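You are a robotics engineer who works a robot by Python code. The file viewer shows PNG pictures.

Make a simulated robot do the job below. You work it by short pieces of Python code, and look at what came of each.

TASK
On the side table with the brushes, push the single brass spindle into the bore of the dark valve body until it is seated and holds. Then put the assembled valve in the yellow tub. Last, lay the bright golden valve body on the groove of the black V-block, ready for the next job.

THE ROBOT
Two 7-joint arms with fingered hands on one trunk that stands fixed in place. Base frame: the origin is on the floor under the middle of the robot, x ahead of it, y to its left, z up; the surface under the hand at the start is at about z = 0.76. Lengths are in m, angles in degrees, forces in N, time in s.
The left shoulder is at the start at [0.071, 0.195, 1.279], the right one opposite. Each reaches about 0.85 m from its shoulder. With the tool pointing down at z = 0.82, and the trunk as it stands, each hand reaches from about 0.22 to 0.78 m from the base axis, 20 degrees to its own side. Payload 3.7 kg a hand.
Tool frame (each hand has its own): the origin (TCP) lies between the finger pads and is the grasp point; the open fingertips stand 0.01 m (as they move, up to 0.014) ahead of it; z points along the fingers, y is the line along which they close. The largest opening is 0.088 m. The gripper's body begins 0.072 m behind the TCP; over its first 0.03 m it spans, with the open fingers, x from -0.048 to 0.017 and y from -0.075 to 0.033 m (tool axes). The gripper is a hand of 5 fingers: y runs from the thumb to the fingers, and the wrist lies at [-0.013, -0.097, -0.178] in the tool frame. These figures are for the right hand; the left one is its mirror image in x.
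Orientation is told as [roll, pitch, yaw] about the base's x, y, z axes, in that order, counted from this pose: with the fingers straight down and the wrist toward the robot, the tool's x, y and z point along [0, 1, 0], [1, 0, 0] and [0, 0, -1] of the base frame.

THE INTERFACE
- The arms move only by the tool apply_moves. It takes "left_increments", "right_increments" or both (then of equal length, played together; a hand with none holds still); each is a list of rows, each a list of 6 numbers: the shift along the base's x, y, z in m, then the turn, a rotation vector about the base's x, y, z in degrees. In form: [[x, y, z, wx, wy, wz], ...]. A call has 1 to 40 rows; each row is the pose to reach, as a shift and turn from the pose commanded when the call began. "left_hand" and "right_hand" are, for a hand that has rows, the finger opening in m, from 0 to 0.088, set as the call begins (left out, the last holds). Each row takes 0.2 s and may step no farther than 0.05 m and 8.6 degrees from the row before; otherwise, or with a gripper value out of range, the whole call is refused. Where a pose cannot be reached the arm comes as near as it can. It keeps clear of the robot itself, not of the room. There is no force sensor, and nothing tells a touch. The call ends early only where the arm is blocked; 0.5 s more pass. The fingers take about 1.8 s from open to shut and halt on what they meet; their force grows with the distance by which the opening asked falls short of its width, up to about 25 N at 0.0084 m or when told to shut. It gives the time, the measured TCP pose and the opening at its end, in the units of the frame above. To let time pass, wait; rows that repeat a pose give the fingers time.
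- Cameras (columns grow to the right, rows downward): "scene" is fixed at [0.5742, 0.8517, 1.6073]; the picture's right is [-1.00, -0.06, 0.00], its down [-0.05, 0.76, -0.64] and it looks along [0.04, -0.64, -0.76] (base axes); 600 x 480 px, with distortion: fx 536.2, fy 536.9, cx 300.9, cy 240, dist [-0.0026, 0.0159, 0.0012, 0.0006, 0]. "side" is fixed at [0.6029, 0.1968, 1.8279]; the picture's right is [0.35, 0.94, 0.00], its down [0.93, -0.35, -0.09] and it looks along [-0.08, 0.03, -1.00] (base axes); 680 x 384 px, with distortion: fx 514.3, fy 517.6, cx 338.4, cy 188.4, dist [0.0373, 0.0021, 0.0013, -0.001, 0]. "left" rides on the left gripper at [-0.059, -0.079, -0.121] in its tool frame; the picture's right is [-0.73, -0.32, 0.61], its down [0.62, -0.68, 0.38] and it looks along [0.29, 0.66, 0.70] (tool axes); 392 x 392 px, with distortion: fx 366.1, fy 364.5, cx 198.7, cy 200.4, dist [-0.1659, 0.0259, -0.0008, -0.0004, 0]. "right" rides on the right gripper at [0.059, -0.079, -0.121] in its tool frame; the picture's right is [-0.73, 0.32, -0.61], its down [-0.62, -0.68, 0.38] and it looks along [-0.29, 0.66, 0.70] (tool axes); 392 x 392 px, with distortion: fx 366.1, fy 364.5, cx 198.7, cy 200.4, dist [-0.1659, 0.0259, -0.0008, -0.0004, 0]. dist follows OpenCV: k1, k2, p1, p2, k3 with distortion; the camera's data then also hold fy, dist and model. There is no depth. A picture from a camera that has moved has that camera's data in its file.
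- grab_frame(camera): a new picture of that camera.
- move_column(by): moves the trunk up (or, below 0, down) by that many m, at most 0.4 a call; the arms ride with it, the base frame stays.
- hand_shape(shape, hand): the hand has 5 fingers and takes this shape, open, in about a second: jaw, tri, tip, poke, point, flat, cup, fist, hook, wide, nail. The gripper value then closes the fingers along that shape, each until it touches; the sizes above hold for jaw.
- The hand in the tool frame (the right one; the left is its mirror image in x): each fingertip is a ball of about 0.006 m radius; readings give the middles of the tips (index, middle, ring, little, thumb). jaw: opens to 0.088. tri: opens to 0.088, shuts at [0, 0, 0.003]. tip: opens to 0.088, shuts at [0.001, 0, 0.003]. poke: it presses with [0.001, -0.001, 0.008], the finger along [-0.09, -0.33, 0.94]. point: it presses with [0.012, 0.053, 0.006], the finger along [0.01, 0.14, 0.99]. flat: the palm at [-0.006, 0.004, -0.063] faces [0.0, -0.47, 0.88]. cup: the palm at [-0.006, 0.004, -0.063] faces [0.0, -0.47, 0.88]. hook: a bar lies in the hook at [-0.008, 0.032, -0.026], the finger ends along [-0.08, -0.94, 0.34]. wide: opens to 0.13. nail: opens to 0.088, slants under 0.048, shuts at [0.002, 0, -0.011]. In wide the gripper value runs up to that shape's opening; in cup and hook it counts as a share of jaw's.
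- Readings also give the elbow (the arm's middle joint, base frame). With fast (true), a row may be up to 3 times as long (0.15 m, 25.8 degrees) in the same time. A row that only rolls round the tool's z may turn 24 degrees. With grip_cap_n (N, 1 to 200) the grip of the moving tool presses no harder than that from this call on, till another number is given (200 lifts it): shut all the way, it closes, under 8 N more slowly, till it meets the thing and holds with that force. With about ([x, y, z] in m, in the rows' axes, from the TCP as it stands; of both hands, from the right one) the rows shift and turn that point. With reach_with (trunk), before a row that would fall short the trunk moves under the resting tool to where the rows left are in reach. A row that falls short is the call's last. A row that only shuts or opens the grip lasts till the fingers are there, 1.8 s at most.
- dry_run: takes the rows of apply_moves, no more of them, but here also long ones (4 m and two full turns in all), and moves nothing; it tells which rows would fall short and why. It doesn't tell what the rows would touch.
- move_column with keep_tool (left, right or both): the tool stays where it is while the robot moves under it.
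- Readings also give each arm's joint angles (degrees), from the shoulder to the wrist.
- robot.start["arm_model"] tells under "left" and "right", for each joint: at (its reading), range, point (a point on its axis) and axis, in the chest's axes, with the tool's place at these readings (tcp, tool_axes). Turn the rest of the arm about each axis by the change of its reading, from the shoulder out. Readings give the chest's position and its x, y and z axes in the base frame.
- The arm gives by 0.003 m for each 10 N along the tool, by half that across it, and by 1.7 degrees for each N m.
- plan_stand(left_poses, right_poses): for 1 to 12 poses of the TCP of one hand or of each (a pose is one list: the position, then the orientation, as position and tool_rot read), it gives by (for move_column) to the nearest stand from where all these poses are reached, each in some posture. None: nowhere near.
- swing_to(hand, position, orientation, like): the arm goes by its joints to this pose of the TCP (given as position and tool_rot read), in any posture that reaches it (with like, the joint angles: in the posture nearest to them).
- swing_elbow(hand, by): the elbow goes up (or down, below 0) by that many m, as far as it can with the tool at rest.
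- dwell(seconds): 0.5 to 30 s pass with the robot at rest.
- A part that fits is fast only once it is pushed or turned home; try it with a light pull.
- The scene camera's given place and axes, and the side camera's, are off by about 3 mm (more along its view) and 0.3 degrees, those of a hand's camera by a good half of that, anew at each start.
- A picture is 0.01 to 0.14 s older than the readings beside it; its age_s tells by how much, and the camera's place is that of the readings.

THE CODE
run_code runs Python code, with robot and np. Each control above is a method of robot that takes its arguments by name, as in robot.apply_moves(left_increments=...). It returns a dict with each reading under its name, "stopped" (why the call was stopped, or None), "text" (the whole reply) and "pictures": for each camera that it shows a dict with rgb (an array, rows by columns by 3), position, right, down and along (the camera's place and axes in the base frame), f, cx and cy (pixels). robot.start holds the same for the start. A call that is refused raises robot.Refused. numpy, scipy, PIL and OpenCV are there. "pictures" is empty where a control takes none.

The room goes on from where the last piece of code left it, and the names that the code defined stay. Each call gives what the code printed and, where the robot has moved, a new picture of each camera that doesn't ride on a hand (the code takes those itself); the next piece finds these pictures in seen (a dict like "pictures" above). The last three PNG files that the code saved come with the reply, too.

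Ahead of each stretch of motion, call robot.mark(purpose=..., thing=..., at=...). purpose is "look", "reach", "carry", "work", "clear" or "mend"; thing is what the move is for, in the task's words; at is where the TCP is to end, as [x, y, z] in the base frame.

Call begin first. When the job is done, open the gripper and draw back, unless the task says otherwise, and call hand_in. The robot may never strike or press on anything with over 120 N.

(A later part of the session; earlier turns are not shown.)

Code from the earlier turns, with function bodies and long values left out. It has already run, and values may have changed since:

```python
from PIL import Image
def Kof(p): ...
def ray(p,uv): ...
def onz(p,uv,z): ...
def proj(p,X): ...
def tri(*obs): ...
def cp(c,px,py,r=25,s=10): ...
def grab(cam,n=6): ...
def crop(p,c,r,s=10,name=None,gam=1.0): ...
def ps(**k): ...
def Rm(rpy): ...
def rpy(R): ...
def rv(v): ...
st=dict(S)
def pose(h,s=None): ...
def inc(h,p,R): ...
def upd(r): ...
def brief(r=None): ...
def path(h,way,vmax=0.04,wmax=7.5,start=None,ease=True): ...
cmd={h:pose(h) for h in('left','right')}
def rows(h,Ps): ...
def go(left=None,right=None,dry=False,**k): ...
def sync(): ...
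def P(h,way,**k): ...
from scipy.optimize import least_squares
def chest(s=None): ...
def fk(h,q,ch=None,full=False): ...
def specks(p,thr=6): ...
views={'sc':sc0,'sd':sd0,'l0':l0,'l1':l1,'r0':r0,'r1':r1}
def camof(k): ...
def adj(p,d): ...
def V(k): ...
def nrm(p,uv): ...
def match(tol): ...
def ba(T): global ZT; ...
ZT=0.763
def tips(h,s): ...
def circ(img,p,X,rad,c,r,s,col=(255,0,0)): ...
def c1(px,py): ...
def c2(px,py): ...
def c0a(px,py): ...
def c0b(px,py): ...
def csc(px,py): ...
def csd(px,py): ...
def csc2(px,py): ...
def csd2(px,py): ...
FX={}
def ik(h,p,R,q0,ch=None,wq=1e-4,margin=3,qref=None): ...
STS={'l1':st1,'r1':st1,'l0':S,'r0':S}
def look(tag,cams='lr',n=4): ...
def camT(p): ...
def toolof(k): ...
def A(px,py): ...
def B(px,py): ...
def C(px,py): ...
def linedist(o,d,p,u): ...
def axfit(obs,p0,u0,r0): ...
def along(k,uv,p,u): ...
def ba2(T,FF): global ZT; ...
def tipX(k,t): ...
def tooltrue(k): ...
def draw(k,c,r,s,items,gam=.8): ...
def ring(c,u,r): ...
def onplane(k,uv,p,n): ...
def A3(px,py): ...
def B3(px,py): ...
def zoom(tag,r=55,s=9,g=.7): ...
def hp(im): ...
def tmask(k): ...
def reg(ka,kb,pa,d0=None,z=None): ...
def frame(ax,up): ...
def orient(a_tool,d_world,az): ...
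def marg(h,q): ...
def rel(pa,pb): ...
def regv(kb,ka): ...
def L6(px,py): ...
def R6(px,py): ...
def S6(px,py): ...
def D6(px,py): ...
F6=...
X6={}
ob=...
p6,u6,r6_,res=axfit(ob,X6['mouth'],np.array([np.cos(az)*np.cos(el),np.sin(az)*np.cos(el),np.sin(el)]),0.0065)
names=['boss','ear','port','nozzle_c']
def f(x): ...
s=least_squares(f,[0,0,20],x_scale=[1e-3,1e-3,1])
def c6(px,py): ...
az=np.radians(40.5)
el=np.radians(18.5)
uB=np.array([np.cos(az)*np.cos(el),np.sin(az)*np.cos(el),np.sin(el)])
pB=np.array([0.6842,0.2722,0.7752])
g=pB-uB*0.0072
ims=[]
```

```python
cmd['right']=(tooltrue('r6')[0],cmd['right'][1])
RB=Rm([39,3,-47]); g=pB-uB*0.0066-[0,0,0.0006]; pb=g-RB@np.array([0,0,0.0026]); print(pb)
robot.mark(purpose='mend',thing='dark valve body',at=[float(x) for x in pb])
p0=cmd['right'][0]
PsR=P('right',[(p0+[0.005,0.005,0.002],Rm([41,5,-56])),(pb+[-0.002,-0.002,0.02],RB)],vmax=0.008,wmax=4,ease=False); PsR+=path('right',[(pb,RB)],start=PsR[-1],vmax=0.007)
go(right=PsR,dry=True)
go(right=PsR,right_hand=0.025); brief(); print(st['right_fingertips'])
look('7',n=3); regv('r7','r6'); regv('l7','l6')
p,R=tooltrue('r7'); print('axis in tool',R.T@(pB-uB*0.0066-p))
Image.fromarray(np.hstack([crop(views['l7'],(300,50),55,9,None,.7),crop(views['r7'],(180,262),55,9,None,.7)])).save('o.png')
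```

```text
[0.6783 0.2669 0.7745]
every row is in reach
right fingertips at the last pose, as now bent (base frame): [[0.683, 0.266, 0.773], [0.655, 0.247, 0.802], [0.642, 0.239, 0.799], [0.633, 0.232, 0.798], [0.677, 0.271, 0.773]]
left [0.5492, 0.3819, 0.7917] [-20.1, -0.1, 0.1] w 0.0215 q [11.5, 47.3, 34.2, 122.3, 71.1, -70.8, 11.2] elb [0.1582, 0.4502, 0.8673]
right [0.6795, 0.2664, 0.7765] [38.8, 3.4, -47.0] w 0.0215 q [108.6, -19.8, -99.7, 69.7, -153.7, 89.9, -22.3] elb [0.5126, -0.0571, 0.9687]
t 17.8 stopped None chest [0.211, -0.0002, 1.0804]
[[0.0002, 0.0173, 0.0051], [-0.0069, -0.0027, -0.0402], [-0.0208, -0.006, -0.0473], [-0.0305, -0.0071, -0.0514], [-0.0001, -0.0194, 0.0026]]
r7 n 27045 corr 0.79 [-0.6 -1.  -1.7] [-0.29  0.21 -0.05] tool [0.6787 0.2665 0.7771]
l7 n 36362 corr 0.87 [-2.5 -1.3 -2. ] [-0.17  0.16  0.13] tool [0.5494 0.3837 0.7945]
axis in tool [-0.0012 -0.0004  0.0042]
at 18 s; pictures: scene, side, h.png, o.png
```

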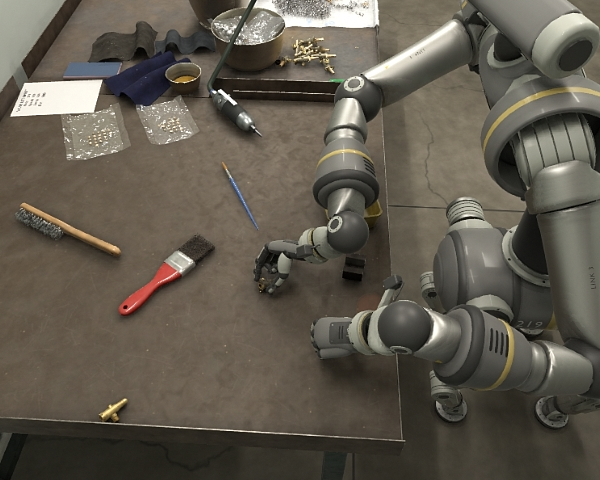

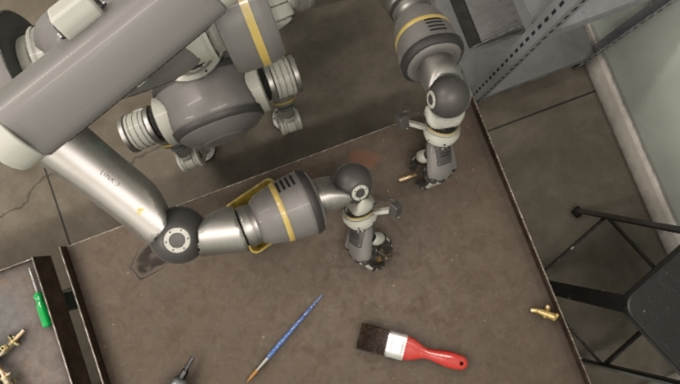

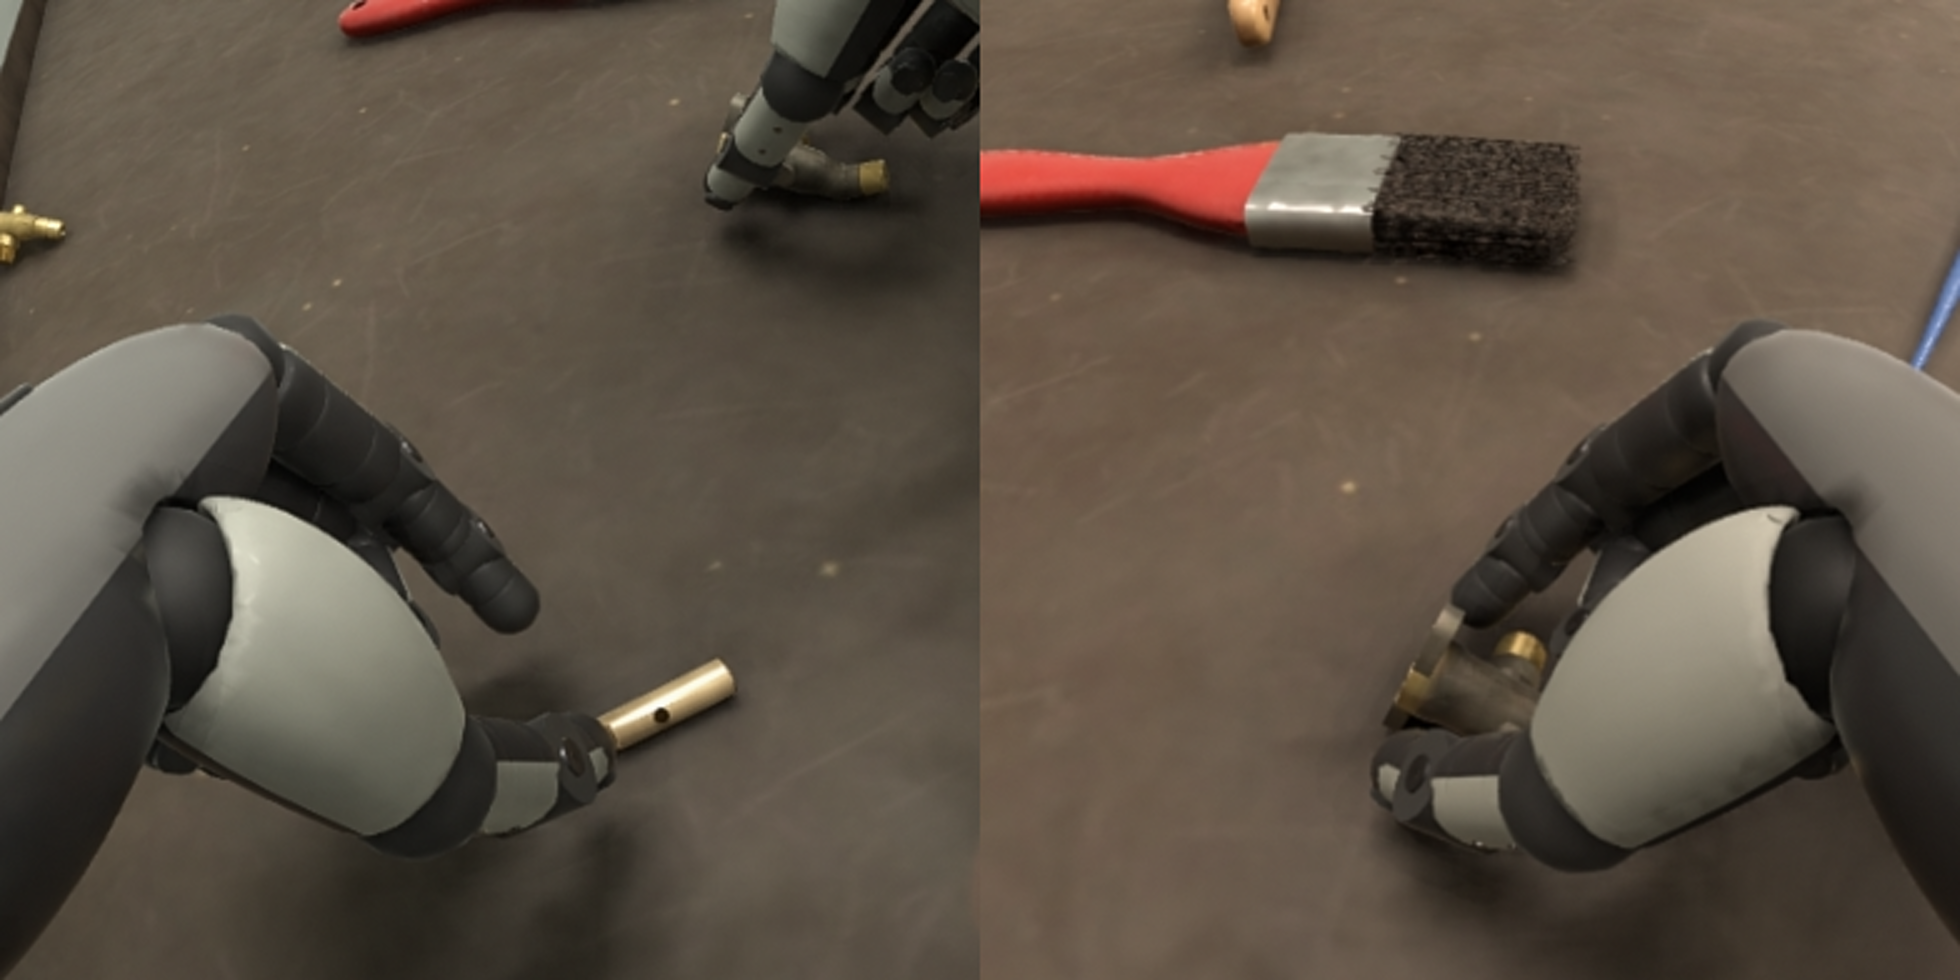

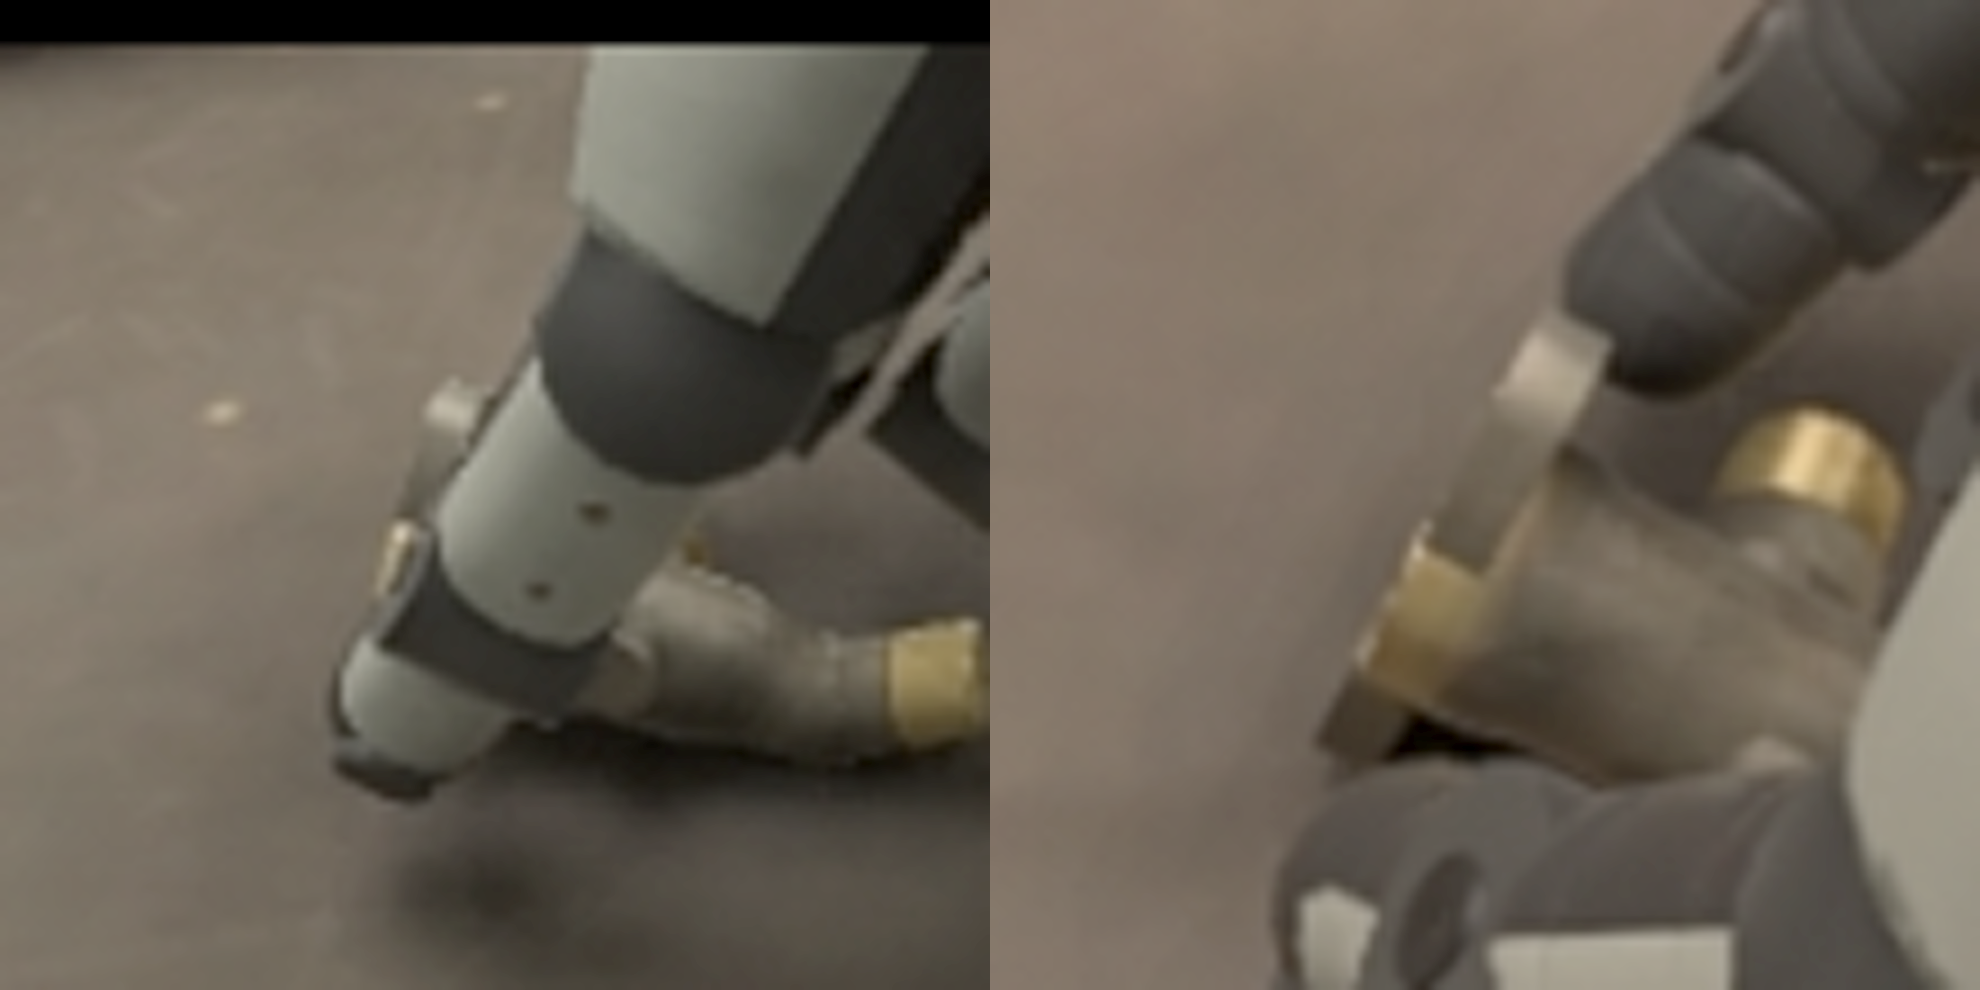

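```python
pr,Rr=cmd['right']
go(right=[(pr+[-0.0008,-0.0002,-0.0028],Rr)])
look('8',n=3); regv('r8','r6'); print(st['right_position'],st['right_fingertips'])
p,R=tooltrue('r8'); print('axis in tool',R.T@(pB-uB*0.0072-p),'ball mid',p+R@[0,0,.0026],'axis',pB-uB*0.0072)
Image.fromarray(np.hstack([crop(views['l8'],(300,60),55,9,None,.7),crop(views['r8'],(180,262),55,9,None,.7)])).save('o.png')
```

```text
r8 n 26974 corr 0.83 [-1.1 -0.6  0.3] [-0.19  0.12 -0.13] tool [0.6781 0.2669 0.773 ]
[0.6794, 0.2659, 0.7718] [[0.0002, 0.0173, 0.0051], [-0.0069, -0.0027, -0.0402], [-0.0208, -0.006, -0.0473], [-0.0305, -0.0071, -0.0514], [-0.0001, -0.0194, 0.0026]]
axis in tool [ 0.0009 -0.      0.0008] ball mid [0.6792 0.2681 0.771 ] axis [0.679  0.2678 0.7729]
at 18 s; pictures: scene, side, h.png, o.png
```

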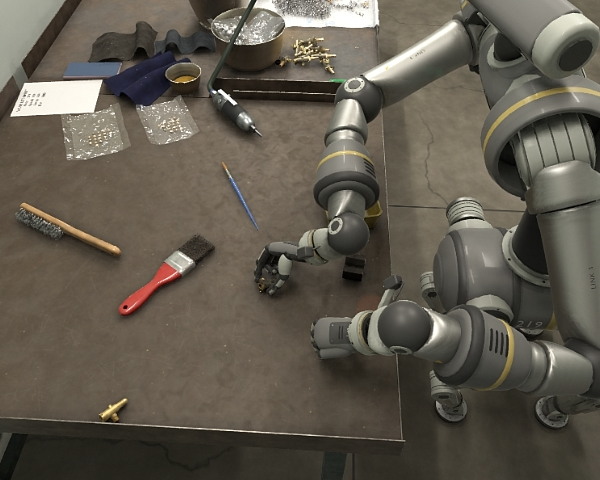

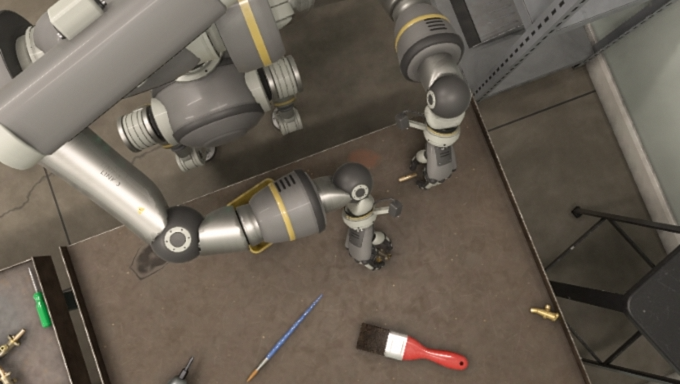

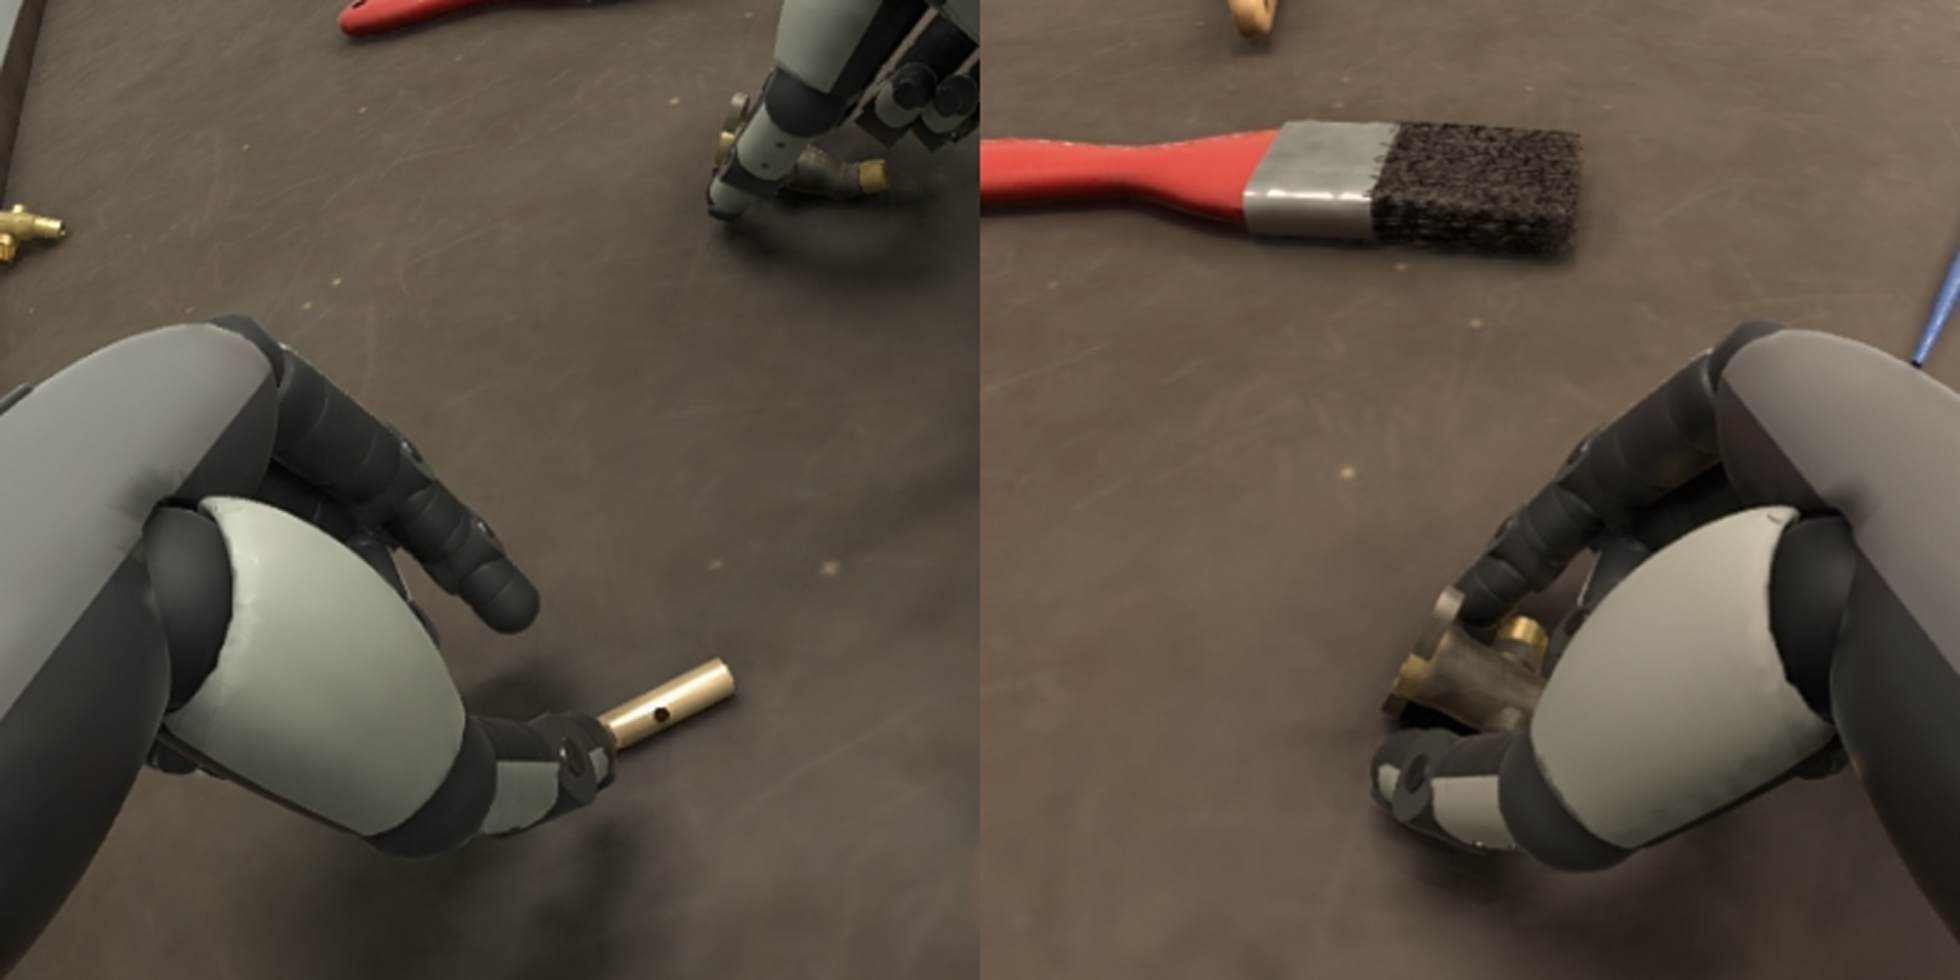

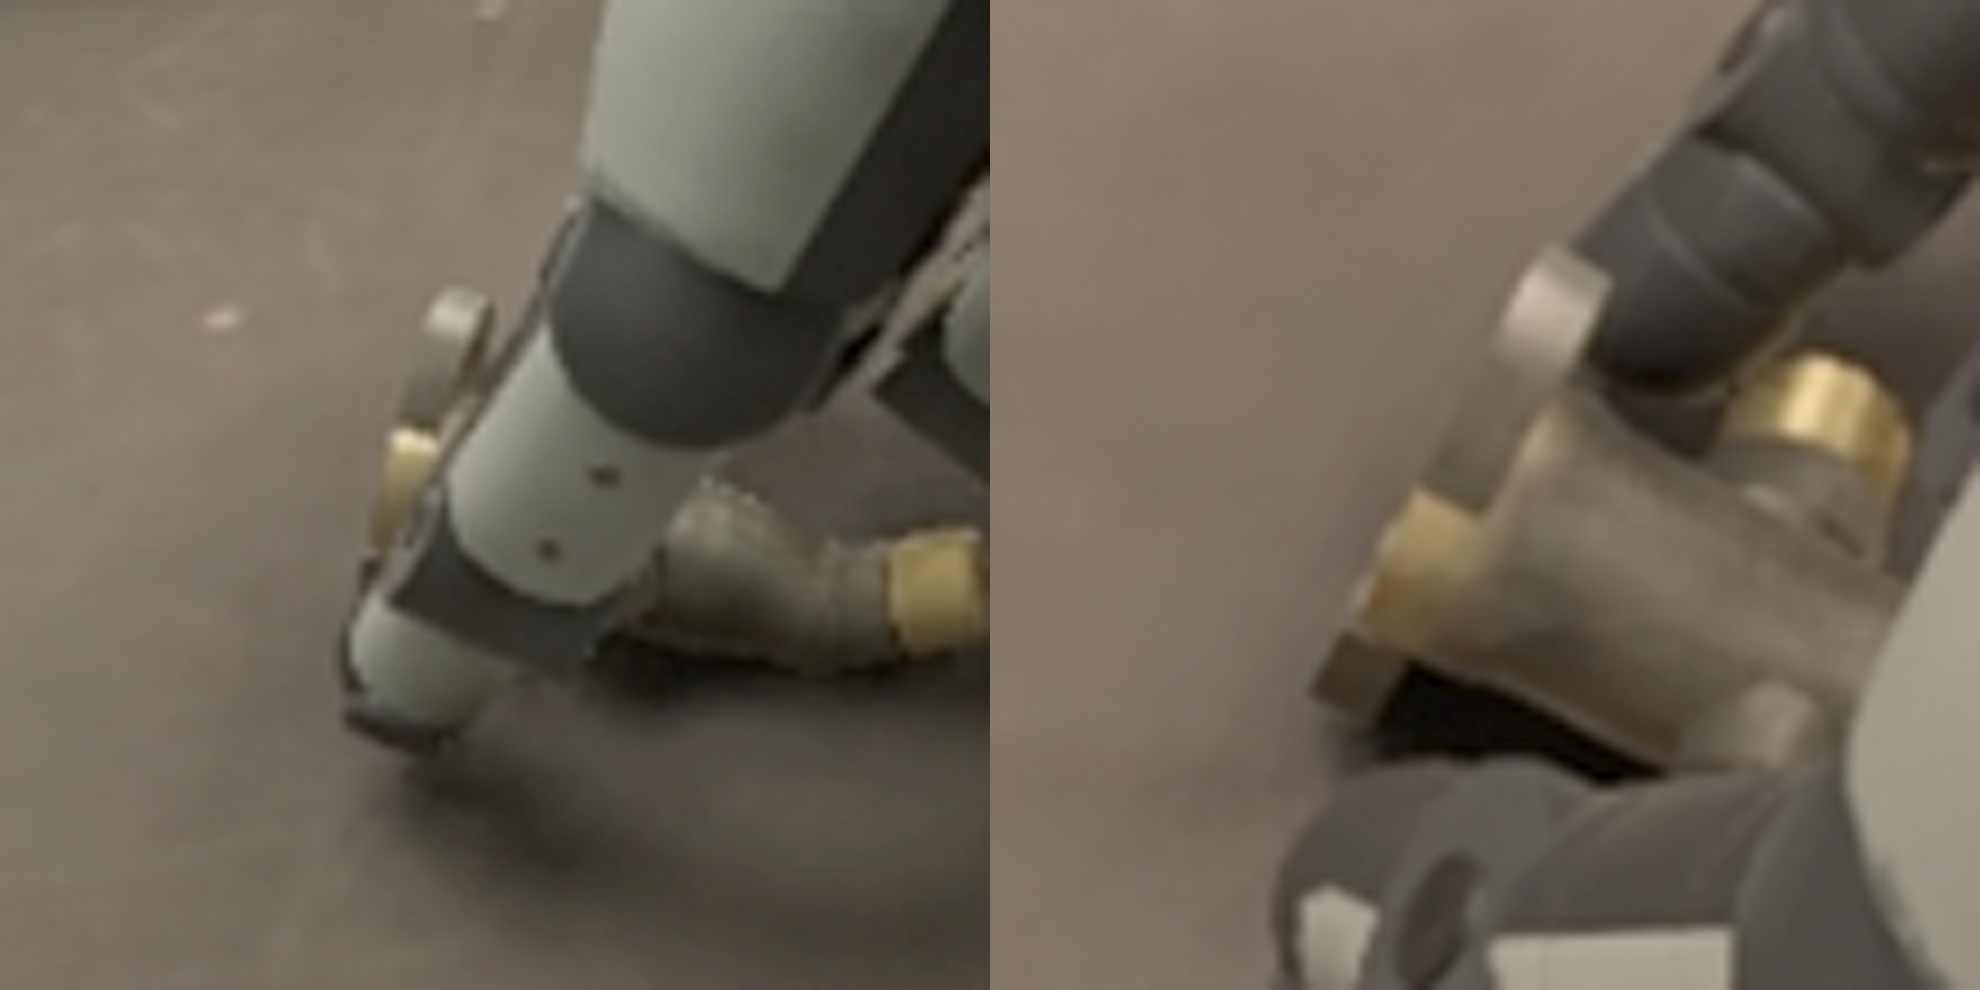

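```python
pr,Rr=cmd['right']
go(right=[(pr+[0,0,0.0012],Rr)]*5,right_hand=0,grip_cap_n=8)
look('9',n=3); regv('r9','r6'); print(st['right_position'],st['right_grip_width'],st['right_fingertips'],st['time_s'])
p,R=tooltrue('r9'); print('ball mid',p+R@[0,0,.0026],'axis',pB-uB*0.0072)
Image.fromarray(np.hstack([crop(views['l9'],(300,60),55,9,None,.7),crop(views['r9'],(180,262),55,9,None,.7)])).save('o.png')
```

```text
r9 n 26945 corr 0.85 [-0.9 -0.8  0.3] [-0.12  0.16 -0.01] tool [0.6772 0.2668 0.7734]
[0.6777, 0.266, 0.7749] 0.0079 [[0.0009, 0.0089, 0.0032], [-0.0069, -0.0032, -0.0454], [-0.0211, -0.0065, -0.0508], [-0.03, -0.0064, -0.0565], [0.0001, -0.0113, 0.0022]] 19.8
ball mid [0.6783 0.268  0.7714] axis [0.679  0.2678 0.7729]
at 20 s; pictures: scene, side, h.png, o.png
```

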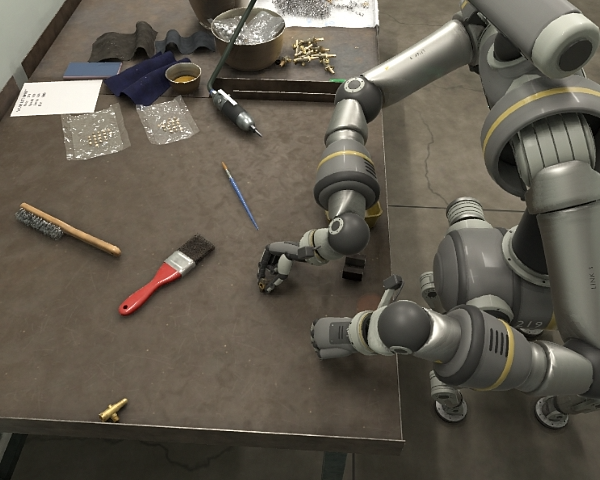

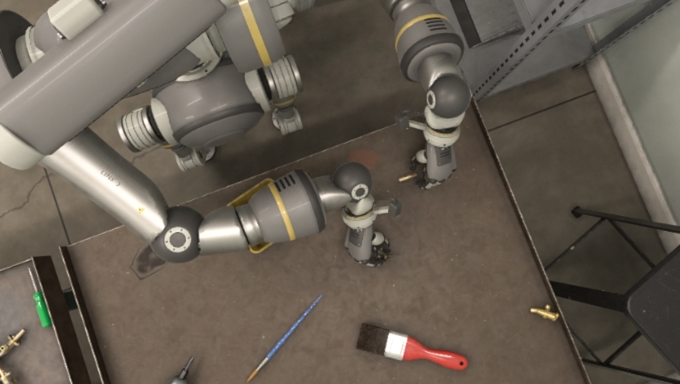

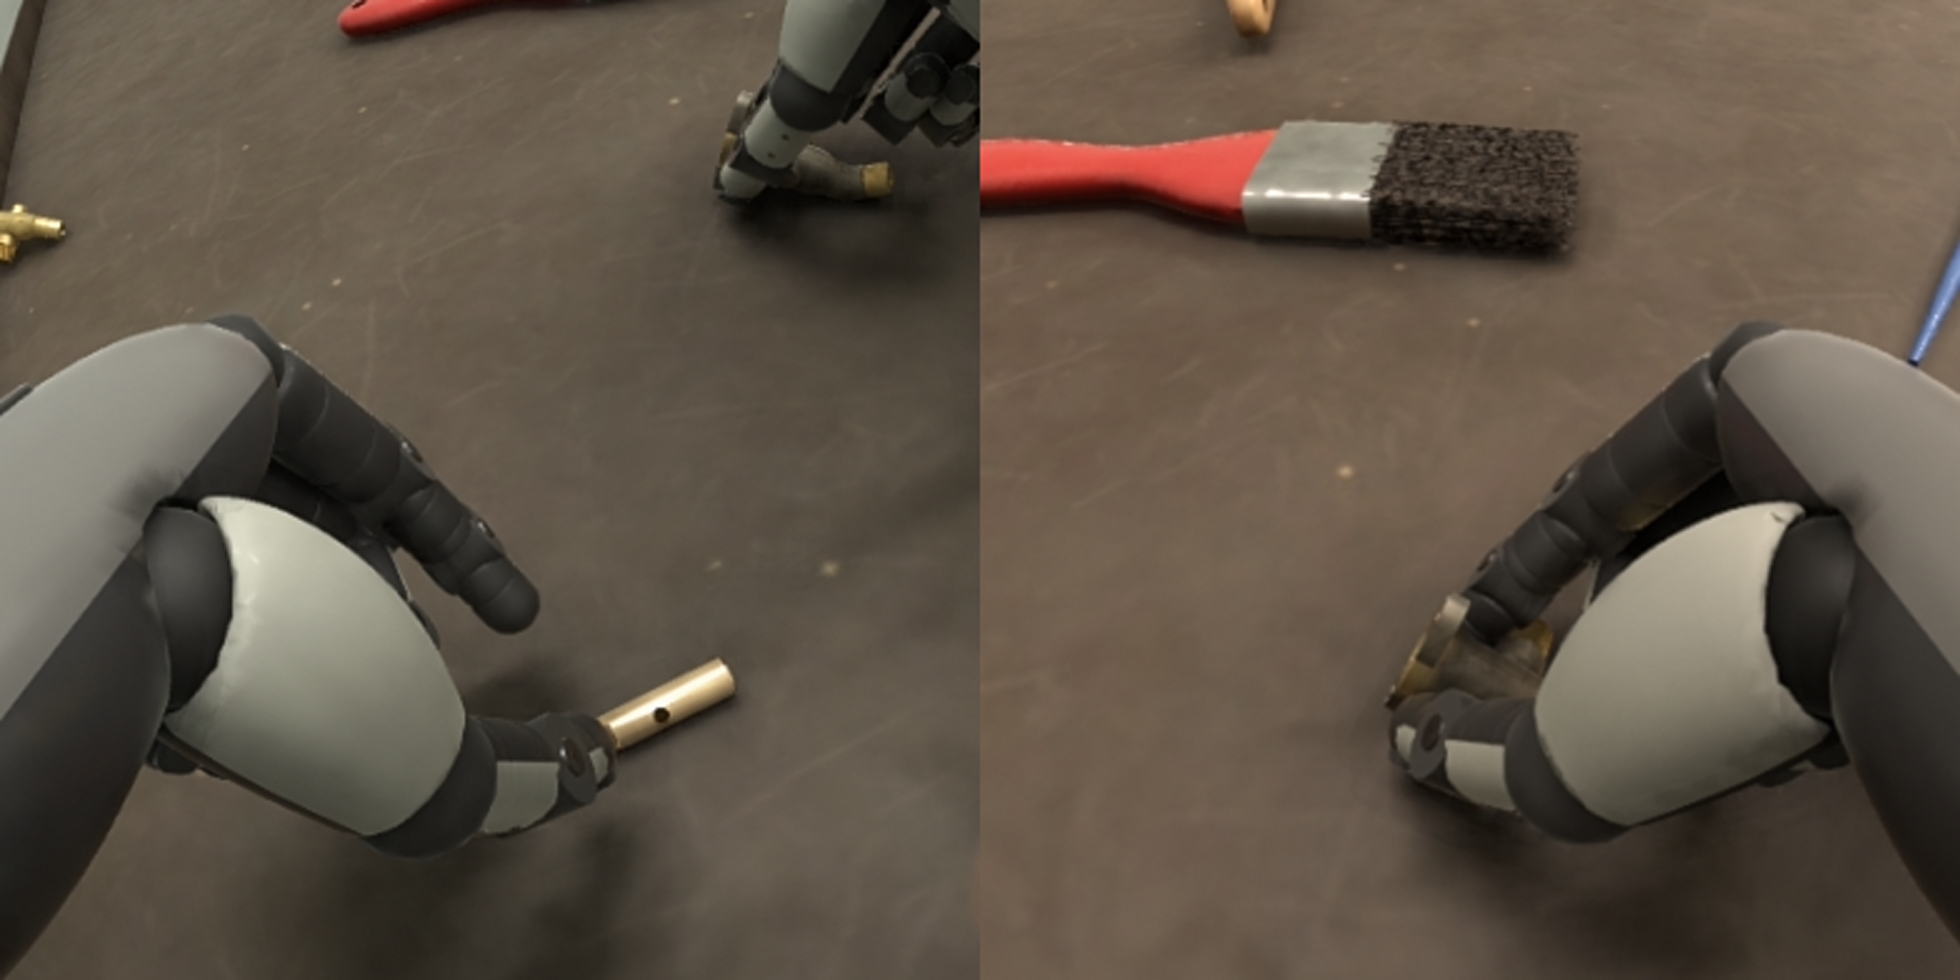

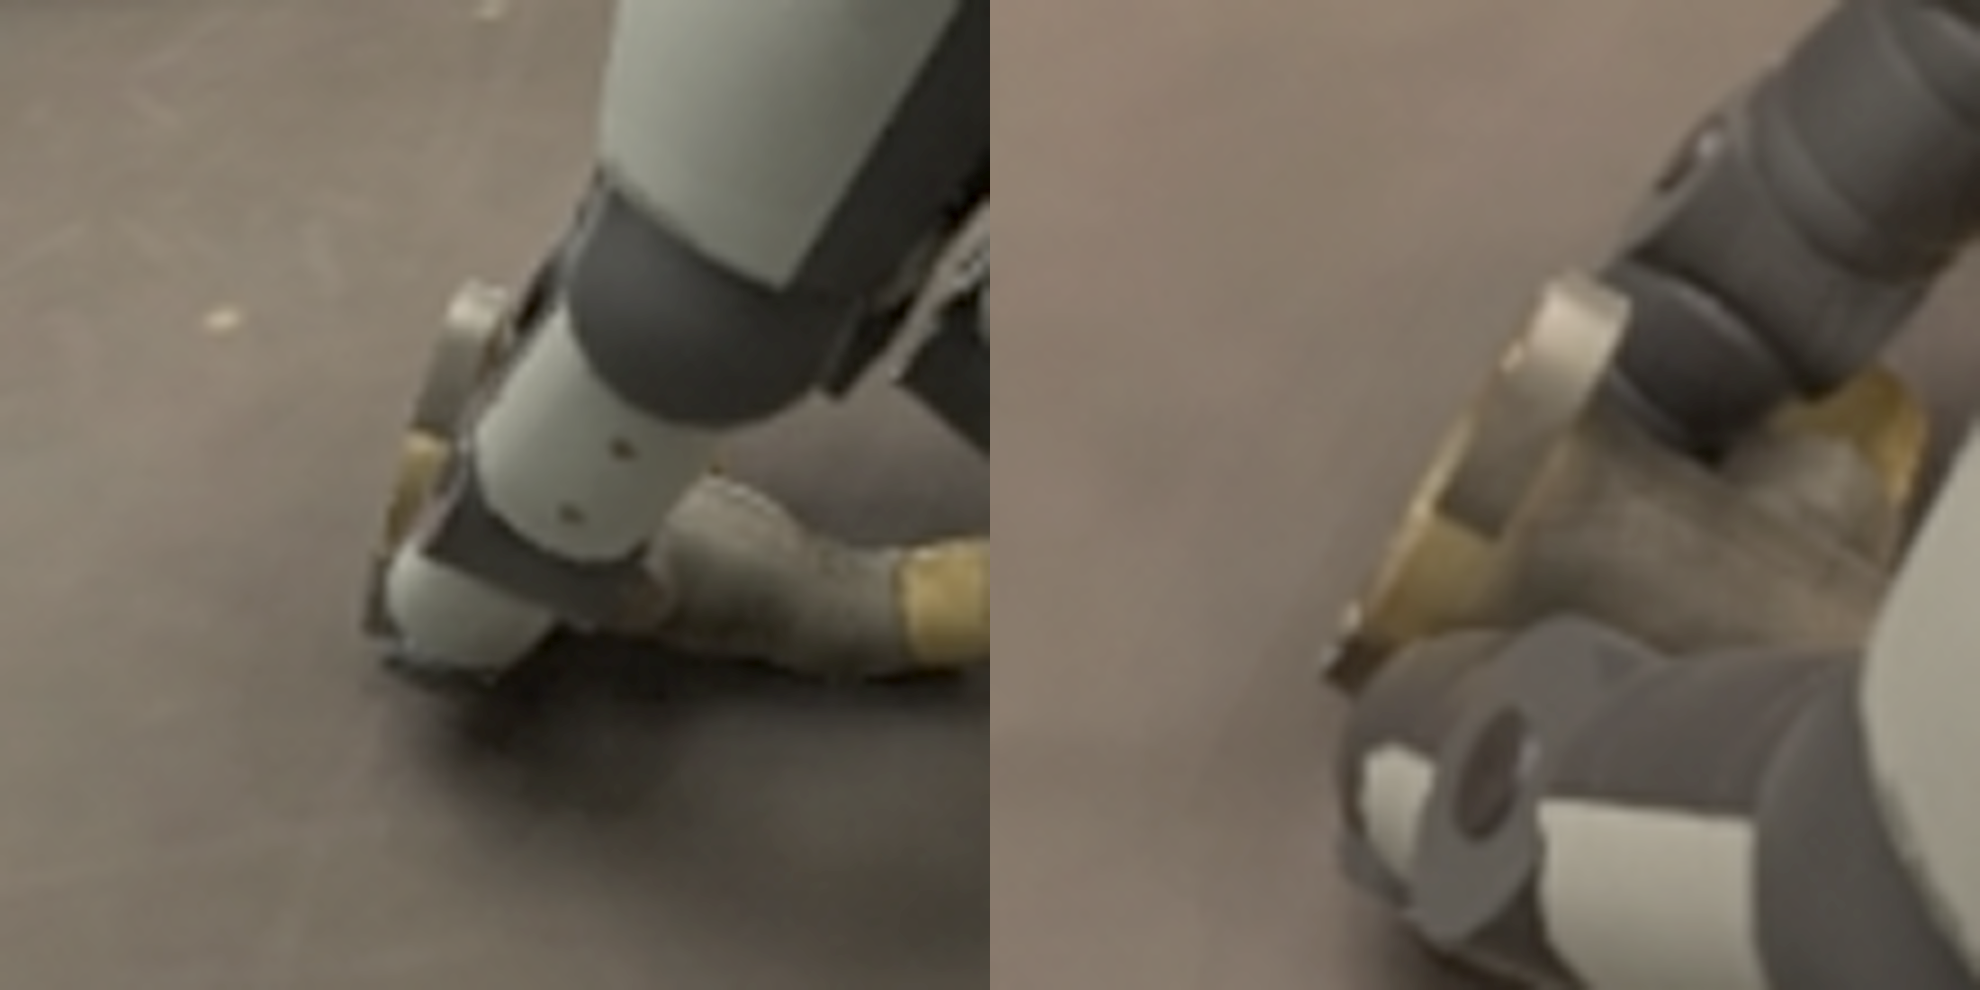

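```python
pr,Rr=cmd['right']
robot.mark(purpose='carry',thing='dark valve body',at=[0.68,0.26,0.805])
go(right=[(pr+[0,-y,z],Rr) for y,z in((0,0.003),(0,0.008),(0.001,0.015),(0.003,0.023),(0.006,0.03))])
look('10',n=3); print(st['right_position'],st['right_grip_width'],st['right_fingertips'],st['time_s'])
Image.fromarray(np.hstack([crop(views['l10'],(320,40),55,9,None,.7),crop(views['r10'],(180,262),55,9,None,.7)])).save('o.png')
```

```text
[0.6783, 0.2592, 0.805] 0.0065 [[0.0009, 0.004, 0.0021], [-0.0071, -0.0028, -0.049], [-0.021, -0.0041, -0.0538], [-0.0311, -0.0055, -0.0585], [0.0002, -0.0074, -0.0001]] 21.3
at 21 s; pictures: scene, side, h.png, o.png
```

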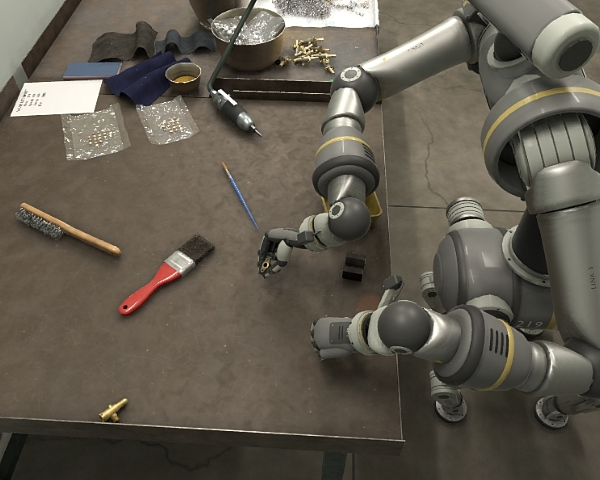

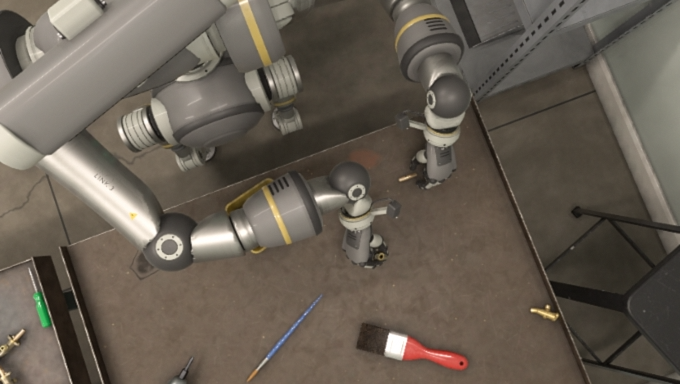

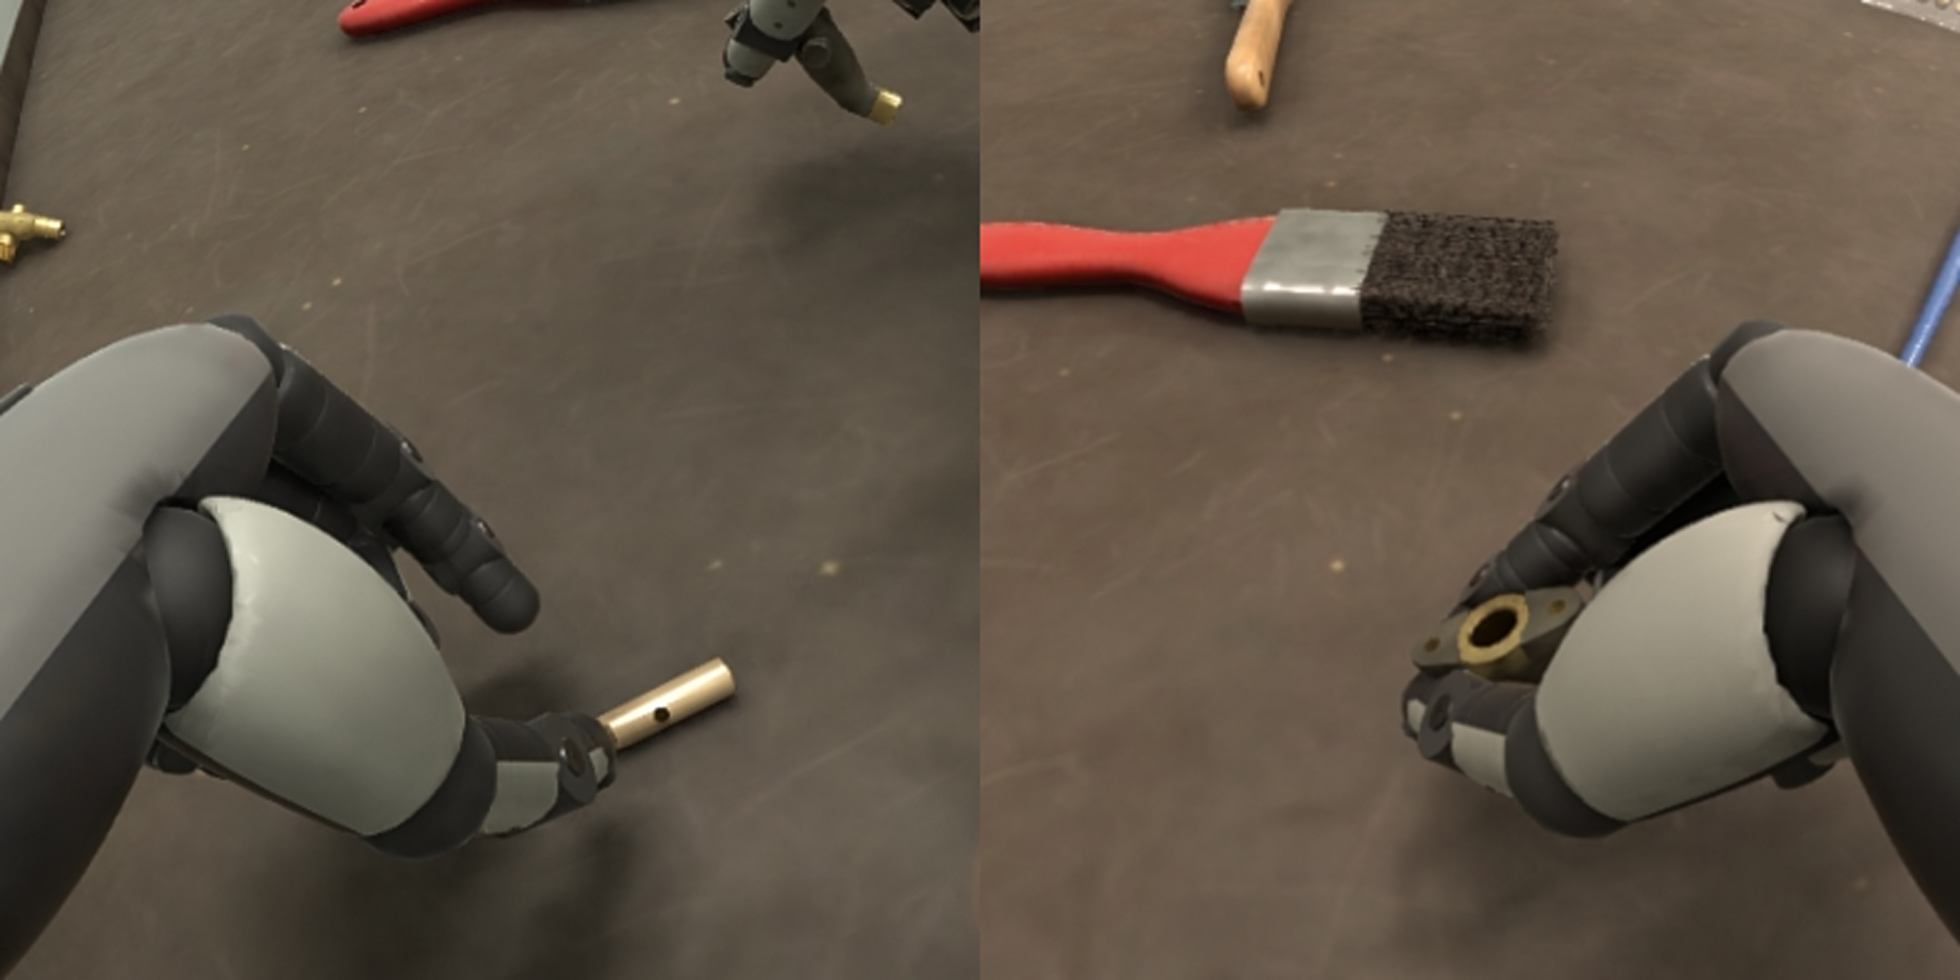

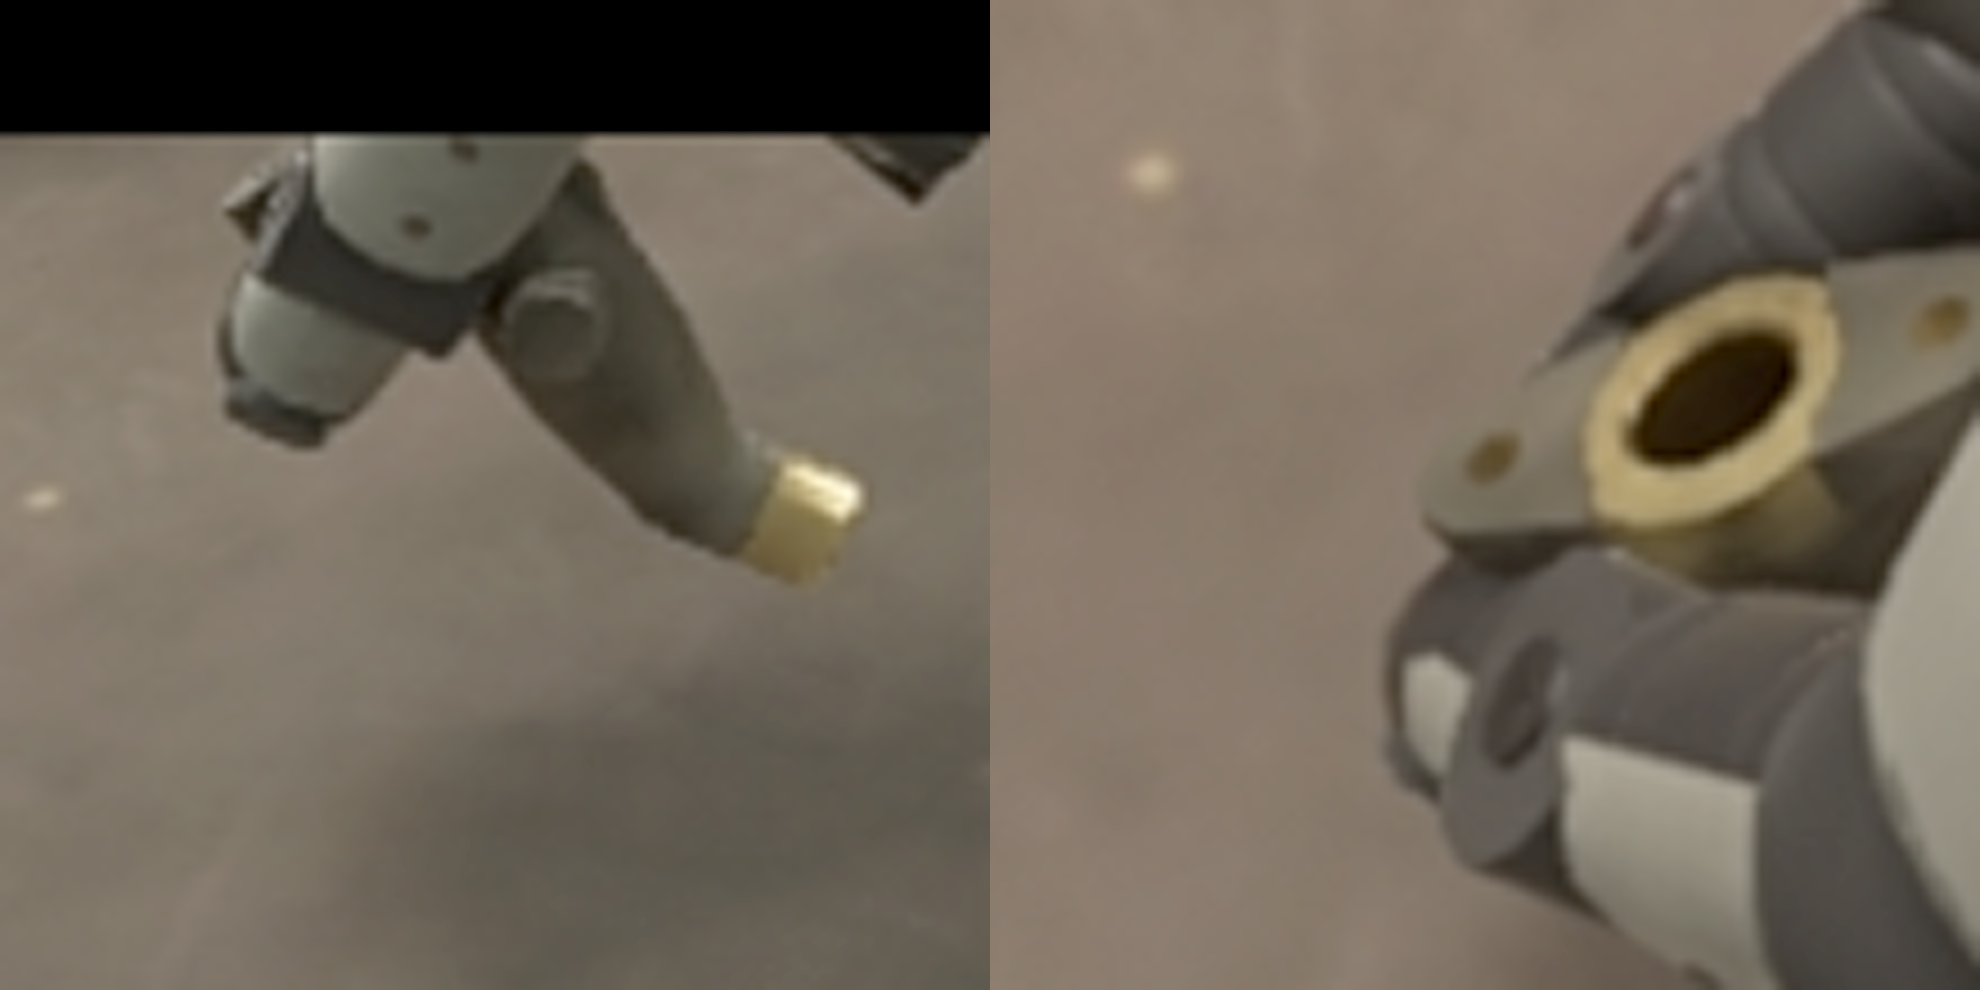

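```python
regv('r10','r6'); regv('l10','l6')
views['sc10']=grab('scene');views['sd10']=grab('side')
r10b=grab('right',3); print('change',np.abs(hp(r10b['rgb'])-hp(views['r10']['rgb']))[225:280,170:240].mean())
Image.fromarray(np.vstack([np.hstack([crop(views['l10'],(325,36),42,11,None,.6),crop(views['r10'],(206,255),42,11,None,.6)]),np.hstack([crop(views['sc10'],(274,258),28,16.5,None,.55),crop(views['sd10'],(372,252),28,16.5,None,.55)])])).save('o.png')
```

```text
r10 n 24013 corr 0.86 [ 0.4 -0.6  1.4] [ 0.08 -0.14  0.08] tool [0.6777 0.2604 0.8041]
l10 n 37053 corr 0.91 [-2.6 -1.3 -1.9] [-0.18  0.16  0.15] tool [0.5494 0.3838 0.7942]
change 0.0026696613
at 21 s; pictures: o.png
```

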